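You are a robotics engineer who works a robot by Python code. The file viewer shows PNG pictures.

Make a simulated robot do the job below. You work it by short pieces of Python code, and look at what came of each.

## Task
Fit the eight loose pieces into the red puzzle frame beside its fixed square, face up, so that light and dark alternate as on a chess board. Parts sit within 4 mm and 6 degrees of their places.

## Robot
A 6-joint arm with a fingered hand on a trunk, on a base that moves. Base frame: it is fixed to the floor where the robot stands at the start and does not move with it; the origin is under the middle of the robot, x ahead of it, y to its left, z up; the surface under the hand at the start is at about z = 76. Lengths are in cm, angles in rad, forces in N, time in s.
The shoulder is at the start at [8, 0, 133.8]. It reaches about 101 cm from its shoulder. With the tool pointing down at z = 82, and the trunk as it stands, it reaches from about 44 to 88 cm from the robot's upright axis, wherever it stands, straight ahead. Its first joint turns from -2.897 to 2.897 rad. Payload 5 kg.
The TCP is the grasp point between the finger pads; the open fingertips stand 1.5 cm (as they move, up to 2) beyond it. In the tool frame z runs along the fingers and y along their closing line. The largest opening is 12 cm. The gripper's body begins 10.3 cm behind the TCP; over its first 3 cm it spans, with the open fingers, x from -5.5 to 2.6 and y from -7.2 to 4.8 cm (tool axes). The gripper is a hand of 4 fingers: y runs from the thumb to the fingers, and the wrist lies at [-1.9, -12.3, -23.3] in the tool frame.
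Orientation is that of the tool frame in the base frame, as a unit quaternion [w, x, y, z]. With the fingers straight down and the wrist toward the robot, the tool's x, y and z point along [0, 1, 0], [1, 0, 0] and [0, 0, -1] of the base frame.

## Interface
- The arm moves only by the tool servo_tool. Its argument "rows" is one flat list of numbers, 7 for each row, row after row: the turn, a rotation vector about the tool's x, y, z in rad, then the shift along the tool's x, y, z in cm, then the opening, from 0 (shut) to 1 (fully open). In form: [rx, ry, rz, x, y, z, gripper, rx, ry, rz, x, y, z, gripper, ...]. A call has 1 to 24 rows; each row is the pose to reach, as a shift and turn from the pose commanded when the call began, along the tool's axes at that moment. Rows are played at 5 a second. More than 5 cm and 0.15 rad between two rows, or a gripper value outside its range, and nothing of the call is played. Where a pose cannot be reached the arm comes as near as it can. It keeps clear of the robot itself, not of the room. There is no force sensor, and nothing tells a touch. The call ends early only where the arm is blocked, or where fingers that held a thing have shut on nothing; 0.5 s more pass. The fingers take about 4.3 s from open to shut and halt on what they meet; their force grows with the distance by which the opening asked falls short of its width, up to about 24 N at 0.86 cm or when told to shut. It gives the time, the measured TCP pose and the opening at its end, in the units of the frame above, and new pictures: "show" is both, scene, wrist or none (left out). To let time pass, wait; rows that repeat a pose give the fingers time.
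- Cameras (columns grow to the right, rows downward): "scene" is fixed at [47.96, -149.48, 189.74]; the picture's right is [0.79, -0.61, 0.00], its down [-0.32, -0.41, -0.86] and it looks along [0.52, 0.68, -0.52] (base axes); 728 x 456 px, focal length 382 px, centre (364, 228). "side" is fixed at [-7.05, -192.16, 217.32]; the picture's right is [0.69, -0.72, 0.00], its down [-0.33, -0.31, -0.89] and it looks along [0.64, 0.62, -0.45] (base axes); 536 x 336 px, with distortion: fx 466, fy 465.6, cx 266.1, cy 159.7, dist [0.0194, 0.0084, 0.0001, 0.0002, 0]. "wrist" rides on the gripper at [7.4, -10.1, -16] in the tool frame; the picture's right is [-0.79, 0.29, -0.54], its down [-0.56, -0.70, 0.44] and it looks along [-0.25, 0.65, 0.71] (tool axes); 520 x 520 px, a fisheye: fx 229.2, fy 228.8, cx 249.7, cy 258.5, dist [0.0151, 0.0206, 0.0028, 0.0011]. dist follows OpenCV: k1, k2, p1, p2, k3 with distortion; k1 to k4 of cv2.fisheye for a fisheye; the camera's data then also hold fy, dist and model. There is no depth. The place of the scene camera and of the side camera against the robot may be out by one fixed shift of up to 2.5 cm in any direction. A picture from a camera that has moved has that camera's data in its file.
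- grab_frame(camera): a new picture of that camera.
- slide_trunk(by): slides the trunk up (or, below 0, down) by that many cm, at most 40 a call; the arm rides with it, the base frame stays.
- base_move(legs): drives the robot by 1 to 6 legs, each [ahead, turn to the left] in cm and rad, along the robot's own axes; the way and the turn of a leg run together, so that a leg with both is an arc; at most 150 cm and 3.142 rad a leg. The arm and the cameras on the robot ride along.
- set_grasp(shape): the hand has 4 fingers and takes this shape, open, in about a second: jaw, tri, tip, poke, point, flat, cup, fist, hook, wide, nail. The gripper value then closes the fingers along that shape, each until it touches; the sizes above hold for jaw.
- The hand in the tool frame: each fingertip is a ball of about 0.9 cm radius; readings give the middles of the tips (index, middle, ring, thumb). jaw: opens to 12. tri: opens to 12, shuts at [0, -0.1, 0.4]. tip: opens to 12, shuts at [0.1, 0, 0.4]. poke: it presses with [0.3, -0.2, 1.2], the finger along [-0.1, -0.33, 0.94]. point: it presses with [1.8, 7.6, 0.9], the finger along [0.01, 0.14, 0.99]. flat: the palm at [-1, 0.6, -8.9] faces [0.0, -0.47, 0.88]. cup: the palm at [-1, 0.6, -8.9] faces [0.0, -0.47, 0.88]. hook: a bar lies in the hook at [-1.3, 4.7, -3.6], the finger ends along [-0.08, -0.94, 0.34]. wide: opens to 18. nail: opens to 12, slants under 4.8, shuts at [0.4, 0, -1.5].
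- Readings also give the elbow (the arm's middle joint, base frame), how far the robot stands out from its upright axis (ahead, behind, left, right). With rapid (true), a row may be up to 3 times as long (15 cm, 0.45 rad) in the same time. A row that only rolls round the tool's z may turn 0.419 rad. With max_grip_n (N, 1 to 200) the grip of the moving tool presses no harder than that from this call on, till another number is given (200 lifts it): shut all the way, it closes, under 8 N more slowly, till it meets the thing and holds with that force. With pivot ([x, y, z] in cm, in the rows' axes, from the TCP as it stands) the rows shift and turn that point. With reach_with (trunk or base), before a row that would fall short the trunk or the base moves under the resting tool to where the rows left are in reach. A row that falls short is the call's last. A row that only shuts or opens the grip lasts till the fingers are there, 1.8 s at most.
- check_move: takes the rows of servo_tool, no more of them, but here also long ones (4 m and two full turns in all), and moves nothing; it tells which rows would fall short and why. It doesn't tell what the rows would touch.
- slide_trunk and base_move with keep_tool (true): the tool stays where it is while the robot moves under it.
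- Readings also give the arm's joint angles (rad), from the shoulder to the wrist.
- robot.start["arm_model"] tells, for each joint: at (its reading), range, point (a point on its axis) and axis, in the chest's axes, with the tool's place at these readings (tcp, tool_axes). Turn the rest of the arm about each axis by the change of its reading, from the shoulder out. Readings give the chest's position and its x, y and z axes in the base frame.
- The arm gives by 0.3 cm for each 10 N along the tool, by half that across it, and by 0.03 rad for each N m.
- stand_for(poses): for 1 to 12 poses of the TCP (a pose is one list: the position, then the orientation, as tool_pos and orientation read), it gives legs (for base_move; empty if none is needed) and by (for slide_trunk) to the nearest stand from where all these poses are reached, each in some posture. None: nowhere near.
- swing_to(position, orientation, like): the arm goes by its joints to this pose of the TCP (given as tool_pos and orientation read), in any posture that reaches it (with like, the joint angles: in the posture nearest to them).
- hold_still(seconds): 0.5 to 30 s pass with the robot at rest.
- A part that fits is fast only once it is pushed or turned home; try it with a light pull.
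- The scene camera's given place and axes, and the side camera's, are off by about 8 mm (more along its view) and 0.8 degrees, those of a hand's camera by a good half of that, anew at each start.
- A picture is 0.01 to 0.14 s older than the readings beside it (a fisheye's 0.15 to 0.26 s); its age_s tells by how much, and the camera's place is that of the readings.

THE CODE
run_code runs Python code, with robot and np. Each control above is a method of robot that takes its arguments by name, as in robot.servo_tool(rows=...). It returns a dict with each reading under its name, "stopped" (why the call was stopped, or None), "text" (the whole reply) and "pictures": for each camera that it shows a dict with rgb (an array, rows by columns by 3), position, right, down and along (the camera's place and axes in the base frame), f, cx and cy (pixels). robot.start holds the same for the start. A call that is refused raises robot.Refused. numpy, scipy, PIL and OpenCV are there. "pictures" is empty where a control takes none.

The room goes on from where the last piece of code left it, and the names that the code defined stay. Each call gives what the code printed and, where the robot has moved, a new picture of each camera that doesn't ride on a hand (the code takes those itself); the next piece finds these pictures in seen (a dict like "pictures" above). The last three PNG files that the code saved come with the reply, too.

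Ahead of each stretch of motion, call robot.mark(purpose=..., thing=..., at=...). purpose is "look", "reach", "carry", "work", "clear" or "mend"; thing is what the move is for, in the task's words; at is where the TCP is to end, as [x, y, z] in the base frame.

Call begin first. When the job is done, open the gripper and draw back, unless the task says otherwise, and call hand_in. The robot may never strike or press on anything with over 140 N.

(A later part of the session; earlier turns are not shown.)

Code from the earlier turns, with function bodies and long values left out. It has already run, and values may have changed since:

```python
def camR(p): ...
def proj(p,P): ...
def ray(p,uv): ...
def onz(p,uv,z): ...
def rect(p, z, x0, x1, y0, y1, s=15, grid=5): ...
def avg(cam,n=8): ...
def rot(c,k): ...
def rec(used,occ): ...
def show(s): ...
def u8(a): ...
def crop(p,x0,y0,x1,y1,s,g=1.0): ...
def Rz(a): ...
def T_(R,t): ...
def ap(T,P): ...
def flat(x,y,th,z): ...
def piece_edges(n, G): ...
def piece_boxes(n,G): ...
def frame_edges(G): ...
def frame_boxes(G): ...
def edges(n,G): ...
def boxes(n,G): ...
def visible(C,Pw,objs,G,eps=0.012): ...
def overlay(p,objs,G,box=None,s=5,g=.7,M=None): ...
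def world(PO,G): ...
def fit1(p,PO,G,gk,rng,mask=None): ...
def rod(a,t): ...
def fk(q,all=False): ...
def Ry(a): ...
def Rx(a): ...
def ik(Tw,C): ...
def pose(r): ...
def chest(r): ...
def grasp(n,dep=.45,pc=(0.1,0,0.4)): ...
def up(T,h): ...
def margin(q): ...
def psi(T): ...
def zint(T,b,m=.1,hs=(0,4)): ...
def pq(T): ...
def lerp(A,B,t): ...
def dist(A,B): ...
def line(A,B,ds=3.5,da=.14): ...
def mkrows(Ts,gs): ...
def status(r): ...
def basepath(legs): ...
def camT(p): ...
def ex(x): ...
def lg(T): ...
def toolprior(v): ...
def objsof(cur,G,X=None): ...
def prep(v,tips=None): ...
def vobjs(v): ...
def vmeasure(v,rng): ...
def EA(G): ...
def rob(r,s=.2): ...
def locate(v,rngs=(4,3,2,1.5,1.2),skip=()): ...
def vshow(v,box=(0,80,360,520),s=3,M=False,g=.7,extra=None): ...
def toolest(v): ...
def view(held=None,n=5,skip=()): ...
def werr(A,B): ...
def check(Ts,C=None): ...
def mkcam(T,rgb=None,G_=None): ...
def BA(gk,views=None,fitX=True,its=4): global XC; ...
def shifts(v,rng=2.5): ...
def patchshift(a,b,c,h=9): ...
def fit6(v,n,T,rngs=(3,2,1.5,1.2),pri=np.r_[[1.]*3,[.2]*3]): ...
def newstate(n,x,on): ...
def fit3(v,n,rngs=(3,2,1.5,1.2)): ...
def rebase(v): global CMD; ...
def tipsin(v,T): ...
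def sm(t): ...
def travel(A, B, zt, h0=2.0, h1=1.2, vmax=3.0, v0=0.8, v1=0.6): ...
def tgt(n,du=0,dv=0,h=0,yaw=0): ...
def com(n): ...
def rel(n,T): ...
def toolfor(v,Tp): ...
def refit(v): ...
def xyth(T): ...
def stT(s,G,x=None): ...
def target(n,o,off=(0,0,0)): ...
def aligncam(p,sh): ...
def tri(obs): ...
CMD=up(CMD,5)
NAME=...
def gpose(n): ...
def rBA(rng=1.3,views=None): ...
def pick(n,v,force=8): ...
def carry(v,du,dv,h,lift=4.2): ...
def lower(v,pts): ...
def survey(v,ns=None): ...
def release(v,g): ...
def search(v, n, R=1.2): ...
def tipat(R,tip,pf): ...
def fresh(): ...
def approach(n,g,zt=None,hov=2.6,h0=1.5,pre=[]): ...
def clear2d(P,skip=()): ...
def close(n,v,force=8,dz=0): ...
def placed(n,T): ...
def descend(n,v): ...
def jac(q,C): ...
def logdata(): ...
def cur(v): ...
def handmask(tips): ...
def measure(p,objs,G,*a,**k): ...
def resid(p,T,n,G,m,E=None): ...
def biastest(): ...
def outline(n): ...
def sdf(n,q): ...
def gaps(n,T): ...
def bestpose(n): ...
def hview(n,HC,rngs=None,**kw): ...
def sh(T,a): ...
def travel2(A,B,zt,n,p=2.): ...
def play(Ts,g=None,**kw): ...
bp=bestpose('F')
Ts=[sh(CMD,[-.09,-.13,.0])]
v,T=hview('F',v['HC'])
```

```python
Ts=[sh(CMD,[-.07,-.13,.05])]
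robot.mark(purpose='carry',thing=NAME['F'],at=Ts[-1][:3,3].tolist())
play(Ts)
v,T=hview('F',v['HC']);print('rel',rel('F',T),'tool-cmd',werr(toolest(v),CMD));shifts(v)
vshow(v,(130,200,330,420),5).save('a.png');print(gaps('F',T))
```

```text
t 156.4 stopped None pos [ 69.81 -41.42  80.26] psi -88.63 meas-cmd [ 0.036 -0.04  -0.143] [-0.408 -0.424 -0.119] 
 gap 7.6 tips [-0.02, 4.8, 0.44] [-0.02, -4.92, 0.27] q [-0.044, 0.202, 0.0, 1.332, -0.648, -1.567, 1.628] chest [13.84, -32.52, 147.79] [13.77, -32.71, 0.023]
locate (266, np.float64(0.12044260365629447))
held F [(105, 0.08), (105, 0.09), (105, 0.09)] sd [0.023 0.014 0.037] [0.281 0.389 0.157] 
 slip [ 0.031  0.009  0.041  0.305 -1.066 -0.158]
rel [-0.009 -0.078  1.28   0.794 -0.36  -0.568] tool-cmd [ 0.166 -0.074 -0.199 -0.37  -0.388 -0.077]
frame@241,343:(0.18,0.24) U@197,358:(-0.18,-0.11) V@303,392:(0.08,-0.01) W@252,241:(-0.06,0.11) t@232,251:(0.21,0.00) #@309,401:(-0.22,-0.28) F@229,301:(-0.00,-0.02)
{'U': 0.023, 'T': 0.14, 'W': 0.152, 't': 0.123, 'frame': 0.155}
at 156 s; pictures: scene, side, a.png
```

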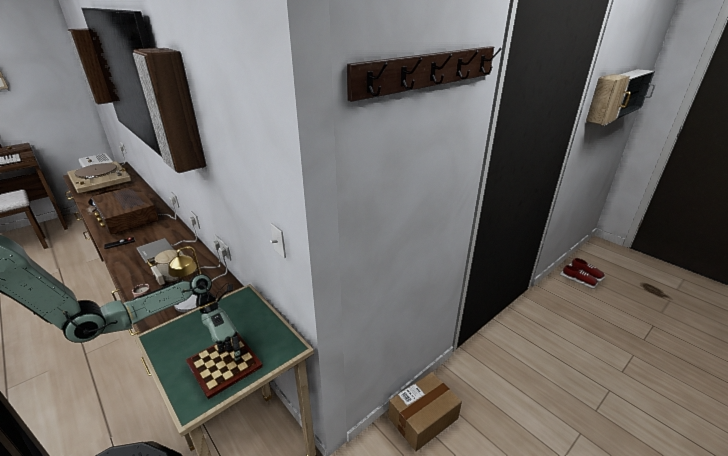

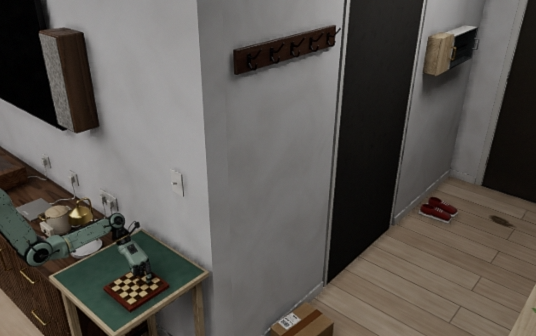

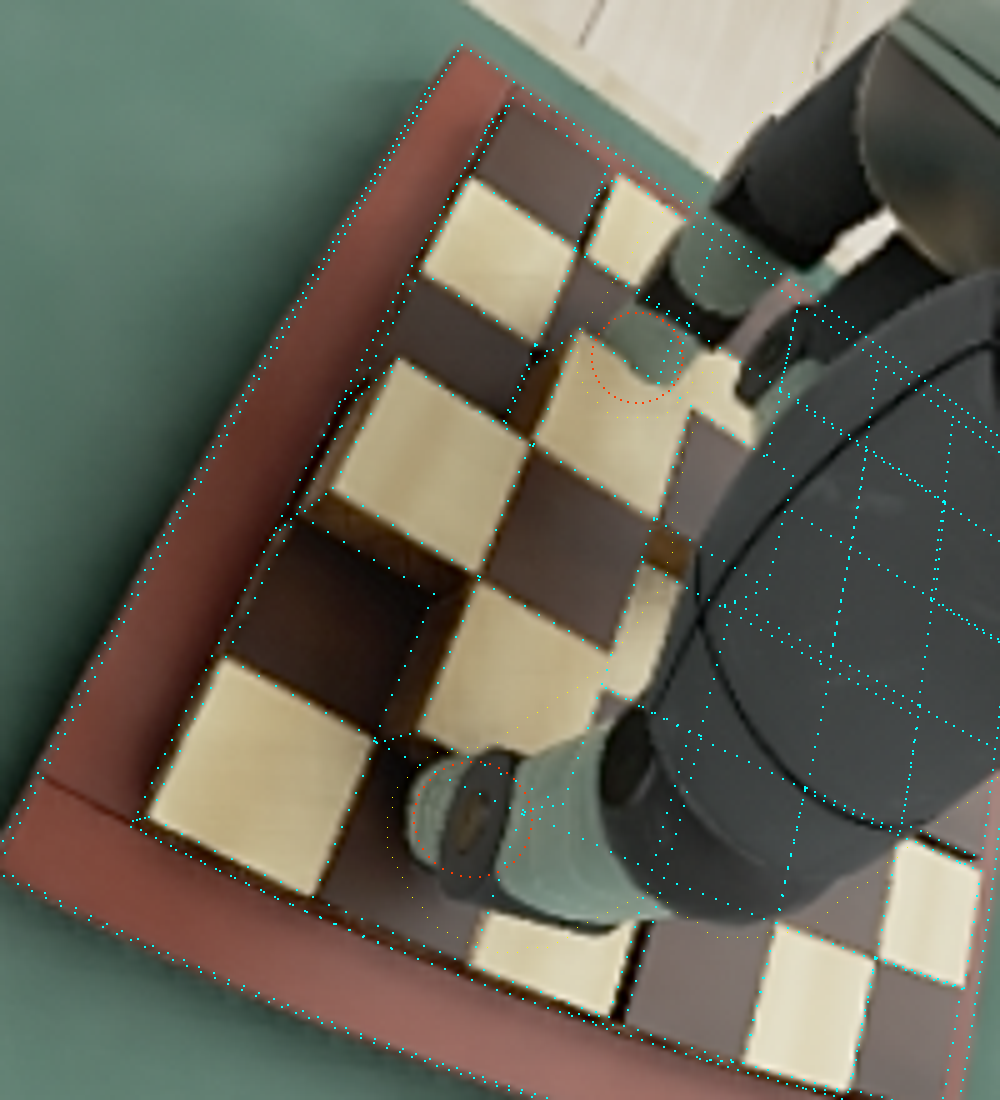

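```python
v=release(v,.72); survey(v)
```

```text
t 157.9 stopped None pos [ 69.8  -41.42  80.25] psi -88.62 meas-cmd [ 0.026 -0.04  -0.153] [-0.294 -0.423 -0.119] 
 gap 8.43 tips [-0.01, 5.31, 0.4] [0.04, -5.44, 0.35] q [-0.042, 0.202, 0.0, 1.332, -0.646, -1.567, 1.628] chest [13.84, -32.52, 147.8] [13.76, -32.71, 0.023]
locate (254, np.float64(0.105178639476128))
search [ 0.965 -0.    -0.1   -1.   ]
frame@253,345:(-0.17,-0.02) U@199,359:(0.25,-0.03) V@303,392:(0.02,-0.01) T@263,354:(-0.00,0.06) W@254,250:(-0.05,-0.00) t@233,250:(0.13,-0.06) F@226,302:(0.01,0.04) #@309,400:(-0.28,-0.19)
[[ 5.28  -0.164  0.865]
 [-5.47  -0.044  0.929]]
L not seen
S flat [ 0.094 -0.103  0.846] (6, np.float64(0.02)) 6dof [-0.05  -0.148 -0.063 -0.678 -1.784  0.09 ] 0.04 sdz 0.86
U flat [ 0.011  0.03  -1.147] (74, np.float64(0.11)) 6dof [-0.015  0.07   0.051  0.709  0.991 -0.987] 0.12 sdz 0.05
V flat [-0.07  -0.069  0.114] (66, np.float64(0.06)) 6dof [-0.072 -0.066  0.014  0.106 -0.085  0.166] 0.07 sdz 0.11
T flat [-0.108 -0.154 -0.342] (25, np.float64(0.06)) 6dof [ 0.16  -0.179 -0.538  4.157 -5.249  2.065] 0.07 sdz 0.73
W flat [ 0.069 -0.152  0.08 ] (19, np.float64(0.05)) 6dof [-0.061 -0.106  0.111 -0.114  0.807 -0.536] 0.04 sdz 0.37
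t flat [ 0.077  0.057 -0.04 ] (61, np.float64(0.06)) 6dof [ 0.127  0.036 -0.051 -0.422 -0.029 -0.033] 0.05 sdz 0.11
F flat [-0.06  -0.124 -0.865] (98, np.float64(0.09)) 6dof [-0.056 -0.128 -0.017  0.069  0.273 -0.913] 0.07 sdz 0.05
at 158 s; pictures: scene, side, a.png
```

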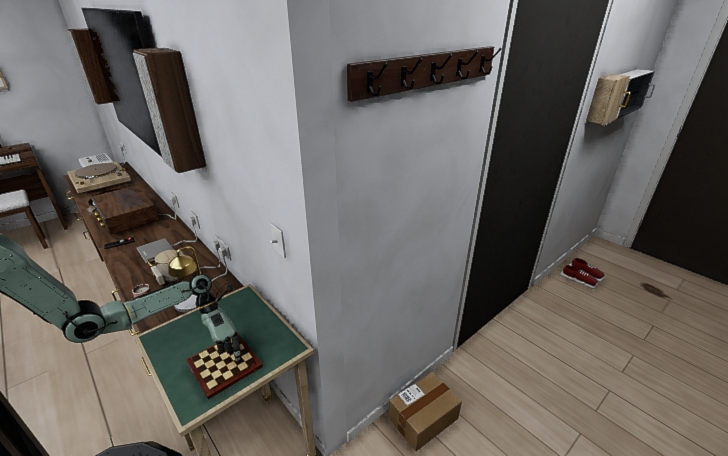

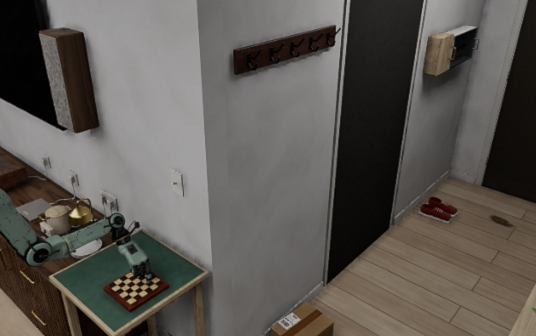

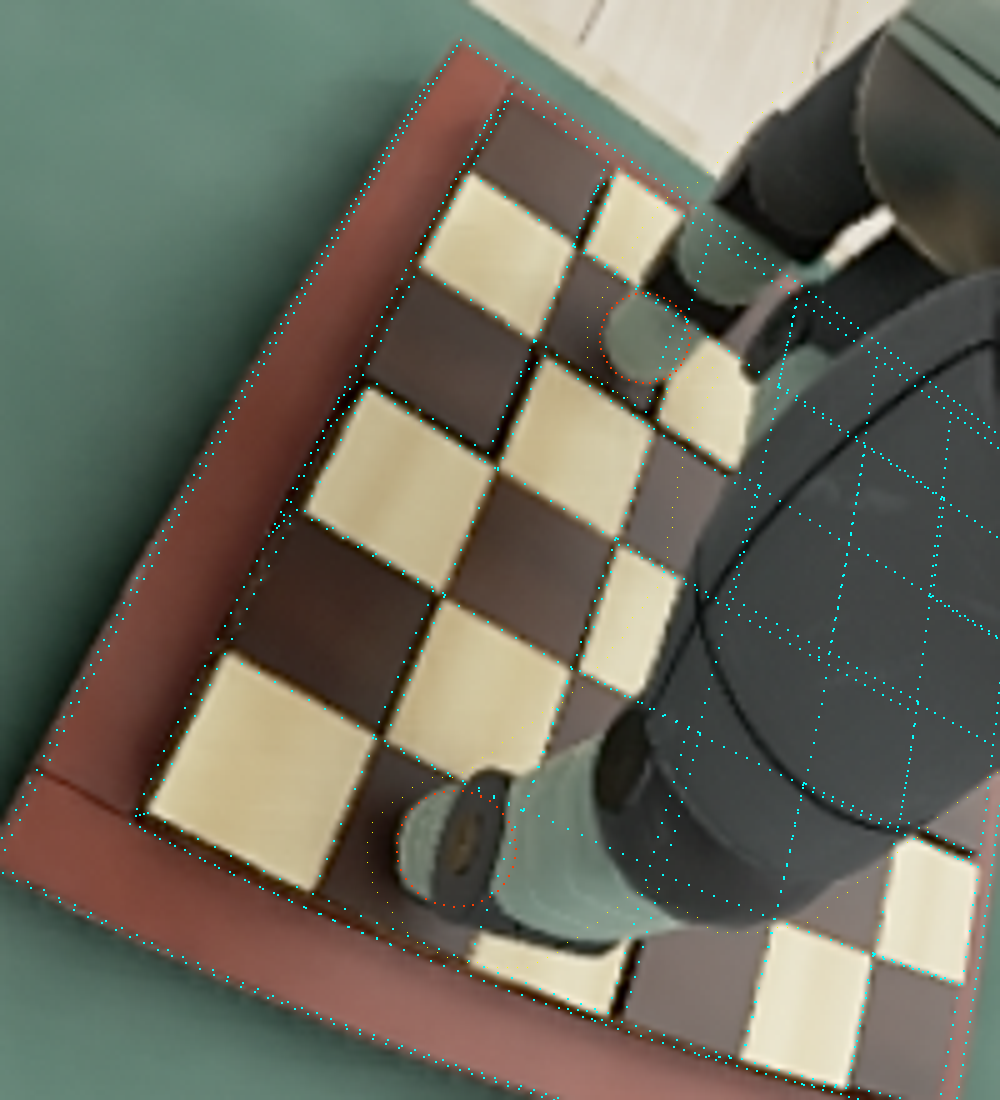

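```python
def mv(d):
    B=CMD.copy();B[:3,3]+=np.array(d,float);return B
Ts=[mv(d) for d in[(0,0,.8),(0,0,2.5),(-.8,0,5),(-2.8,0,7.8),(-5.8,0,10.2),(-9,0,12),(-12,0,13.2),(-13.5,0,13.7)]]
print(robot.check_move(rows=mkrows(Ts,[.72,.72,.77,.82,.87,.92,.96,1]))['text'])
```

```text
every row is in reach
fingertips at the last pose, as now bent (base frame): [[56.4, -46.7, 93.5], [55.2, -41.0, 99.7], [53.0, -40.7, 100.6], [56.1, -36.0, 93.6]]
at 158 s; pictures: scene, side
```

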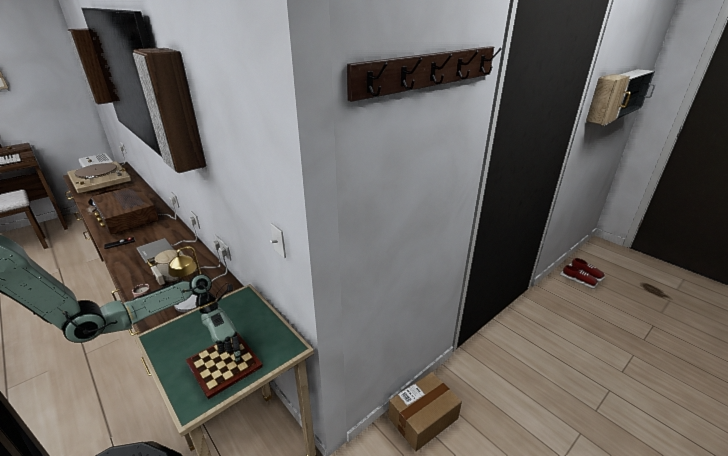

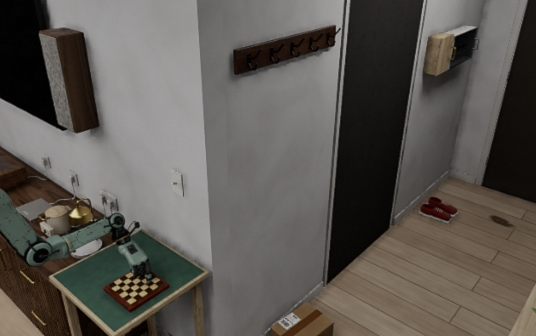

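```python
robot.mark(purpose='clear',thing=NAME['F'],at=Ts[-1][:3,3].tolist())
play(Ts,[.72,.72,.77,.82,.87,.92,.96,1])
v=view(n=8);survey(v)
vshow(v,(0,60,440,520)).save('a.png')
from PIL import Image
Image.fromarray(np.clip(v['p']['rgb'],0,255).astype('uint8')).crop((130,270,290,430)).resize((1120,1120),Image.BICUBIC).save('b.png')
```

```text
t 160.0 stopped None pos [ 56.31 -41.48  93.78] psi -88.51 meas-cmd [ 0.036 -0.1   -0.323] [-0.292 -0.538 -0.005] 
 gap 11.25 tips [0.05, 6.77, 0.37] [0.08, -7.02, 0.32] q [-0.072, -0.105, 0.0, 2.093, -0.7, -1.941, 1.365] chest [13.86, -32.61, 147.7] [13.77, -32.71, 0.023]
locate (718, np.float64(0.08462987936457535))
L flat [ 0.06  -0.067 -0.182] (89, np.float64(0.06)) 6dof [ 0.023 -0.066  0.066 -0.187 -0.092 -0.249] 0.05 sdz 0.13
S flat [ 0.126 -0.071 -0.21 ] (118, np.float64(0.06)) 6dof [ 0.144 -0.078 -0.037 -0.37  -0.389 -0.16 ] 0.06 sdz 0.08
U flat [-0.009  0.013 -1.069] (93, np.float64(0.04)) 6dof [-0.008  0.001  0.033 -0.446 -0.316 -1.108] 0.03 sdz 0.07
V flat [-0.062 -0.063 -0.187] (121, np.float64(0.08)) 6dof [ 0.004 -0.065 -0.033  0.077 -3.763 -0.084] 0.07 sdz 0.07
T flat [-0.077 -0.142 -0.03 ] (121, np.float64(0.06)) 6dof [-0.073 -0.146 -0.015 -0.252 -0.031 -0.04 ] 0.05 sdz 0.07
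W flat [ 0.076 -0.151  0.145] (135, np.float64(0.04)) 6dof [ 0.045 -0.154  0.046  0.086  0.36   0.103] 0.04 sdz 0.11
t flat [ 0.085  0.048 -0.216] (63, np.float64(0.06)) 6dof [ 0.038  0.034  0.076  0.594 -0.051 -0.439] 0.05 sdz 0.34
F flat [-0.072 -0.136 -0.933] (110, np.float64(0.04)) 6dof [-0.049 -0.114 -0.071  0.429 -0.254 -0.967] 0.05 sdz 0.11
at 160 s; pictures: scene, side, a.png, b.png
```

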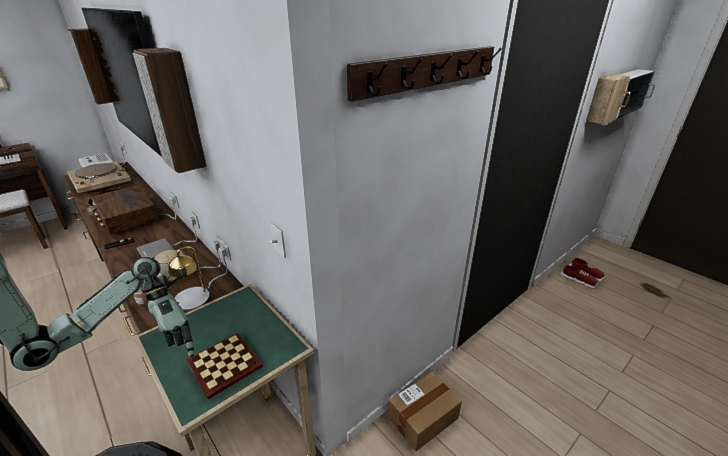

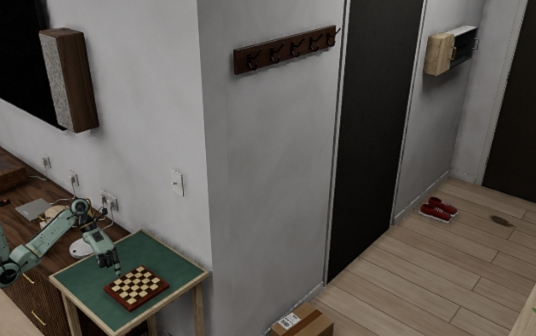

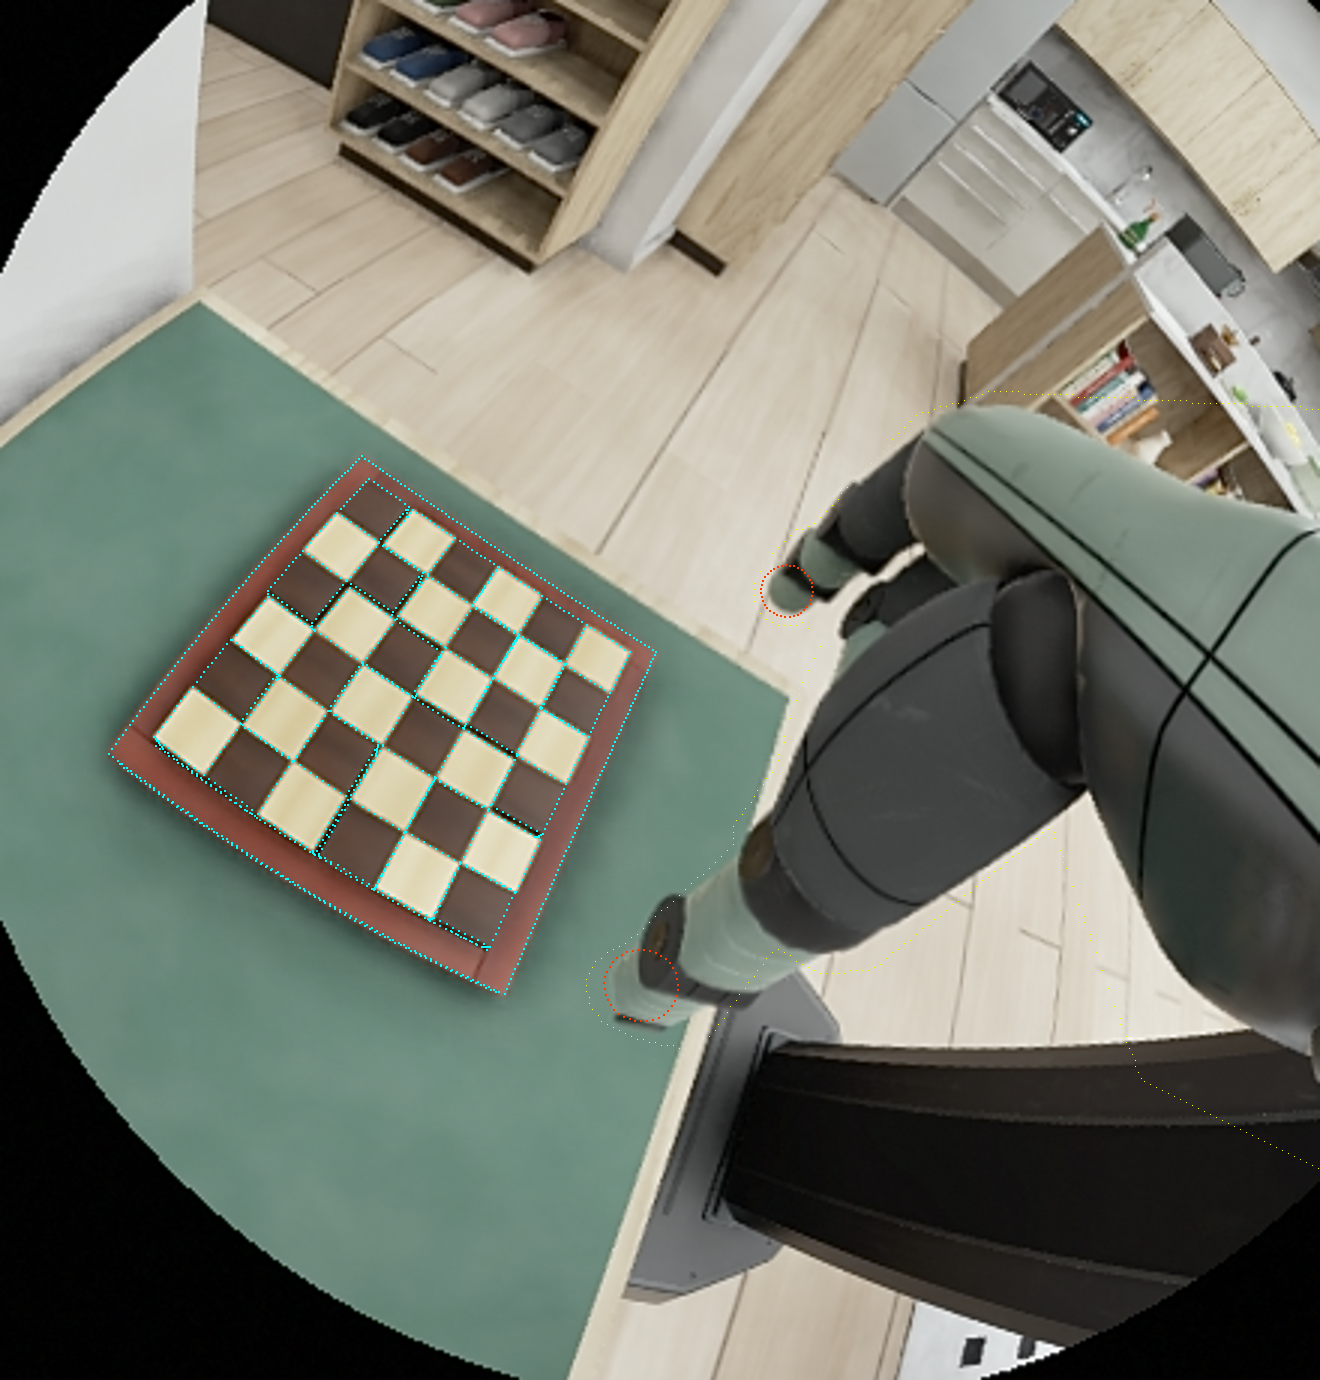

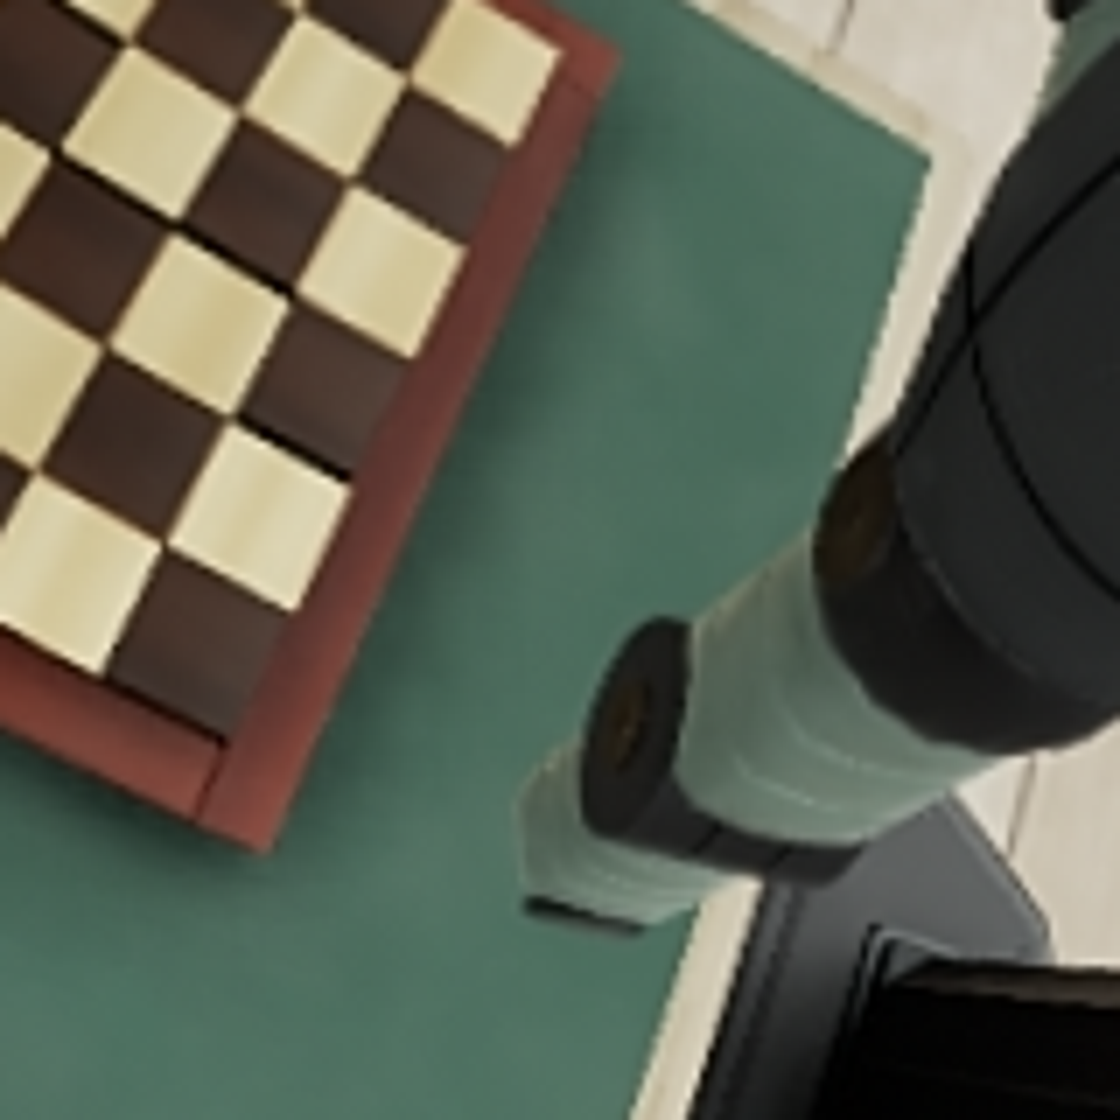

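```python
v2=view(n=12);survey(v2,['V','T','S','U'])
Image.fromarray(np.clip((np.clip(v2['p']['rgb'],0,255)/255.)**.7*255,0,255).astype('uint8')).crop((28,204,228,404)).resize((1200,1200),Image.BICUBIC).save('a.png')
s0=robot.start['pictures']['scene']['rgb'];s1=robot.grab_frame(camera='scene')['pictures']['scene']['rgb']
im=np.concatenate([np.asarray(s)[140:456,50:330] for s in(s0,s1)],1).astype('uint8')
Image.fromarray(im).resize((im.shape[1]*3,im.shape[0]*3),Image.BICUBIC).save('b.png')
```

```text
locate (750, np.float64(0.06111370318589122))
V flat [-0.066 -0.062 -0.08 ] (109, np.float64(0.06)) 6dof [ 0.001 -0.069 -0.106 -0.027 -2.929 -0.074] 0.07 sdz 0.08
T flat [-0.078 -0.143 -0.031] (121, np.float64(0.07)) 6dof [-0.081 -0.159  0.008 -0.828  0.084 -0.027] 0.06 sdz 0.08
S flat [ 0.13  -0.069 -0.236] (113, np.float64(0.07)) 6dof [ 0.154 -0.082 -0.046 -0.479 -0.526 -0.153] 0.07 sdz 0.08
U flat [-0.006  0.007 -1.026] (107, np.float64(0.05)) 6dof [-0.     0.002 -0.002 -0.427 -0.34  -1.087] 0.04 sdz 0.08
at 160 s; pictures: a.png, b.png
```

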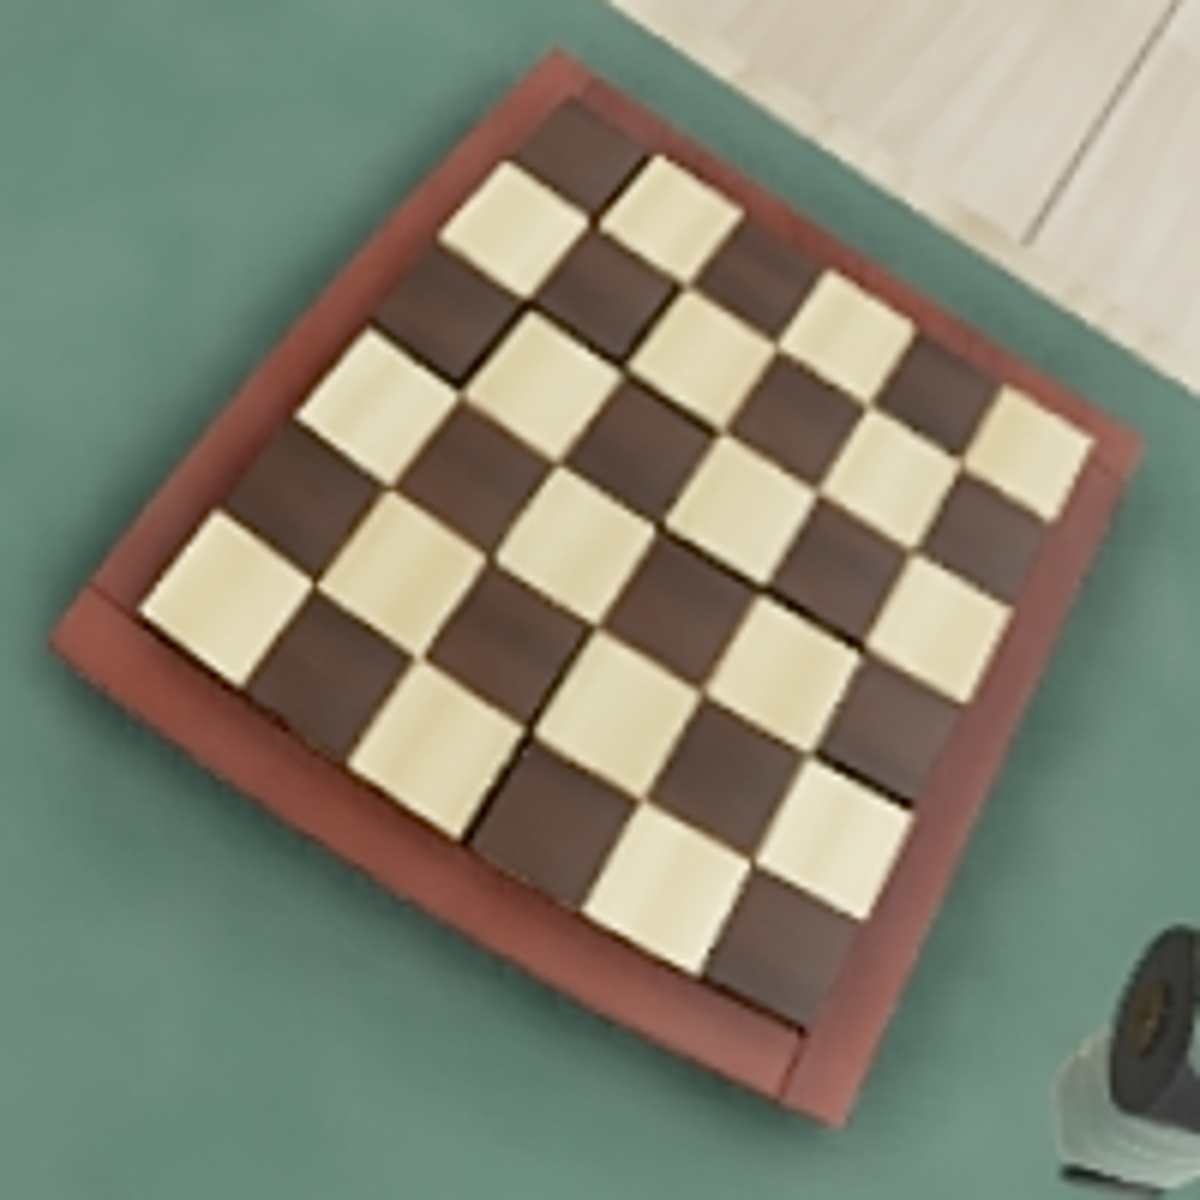

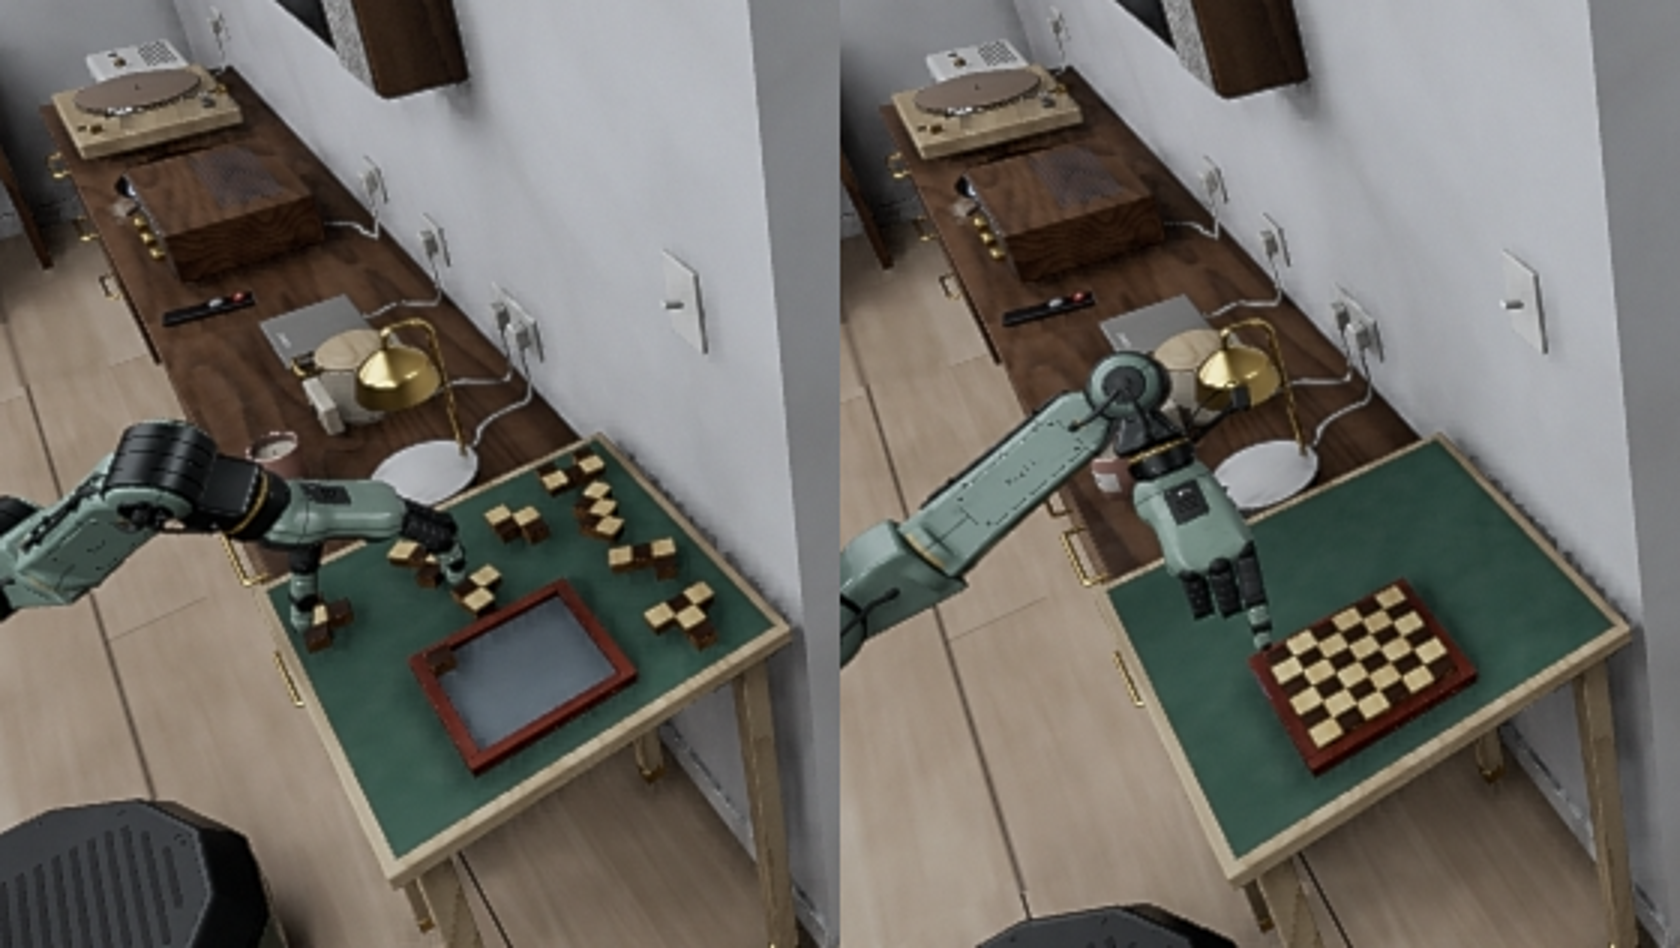

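Request:
hand_in()

```text
Handed in.
```

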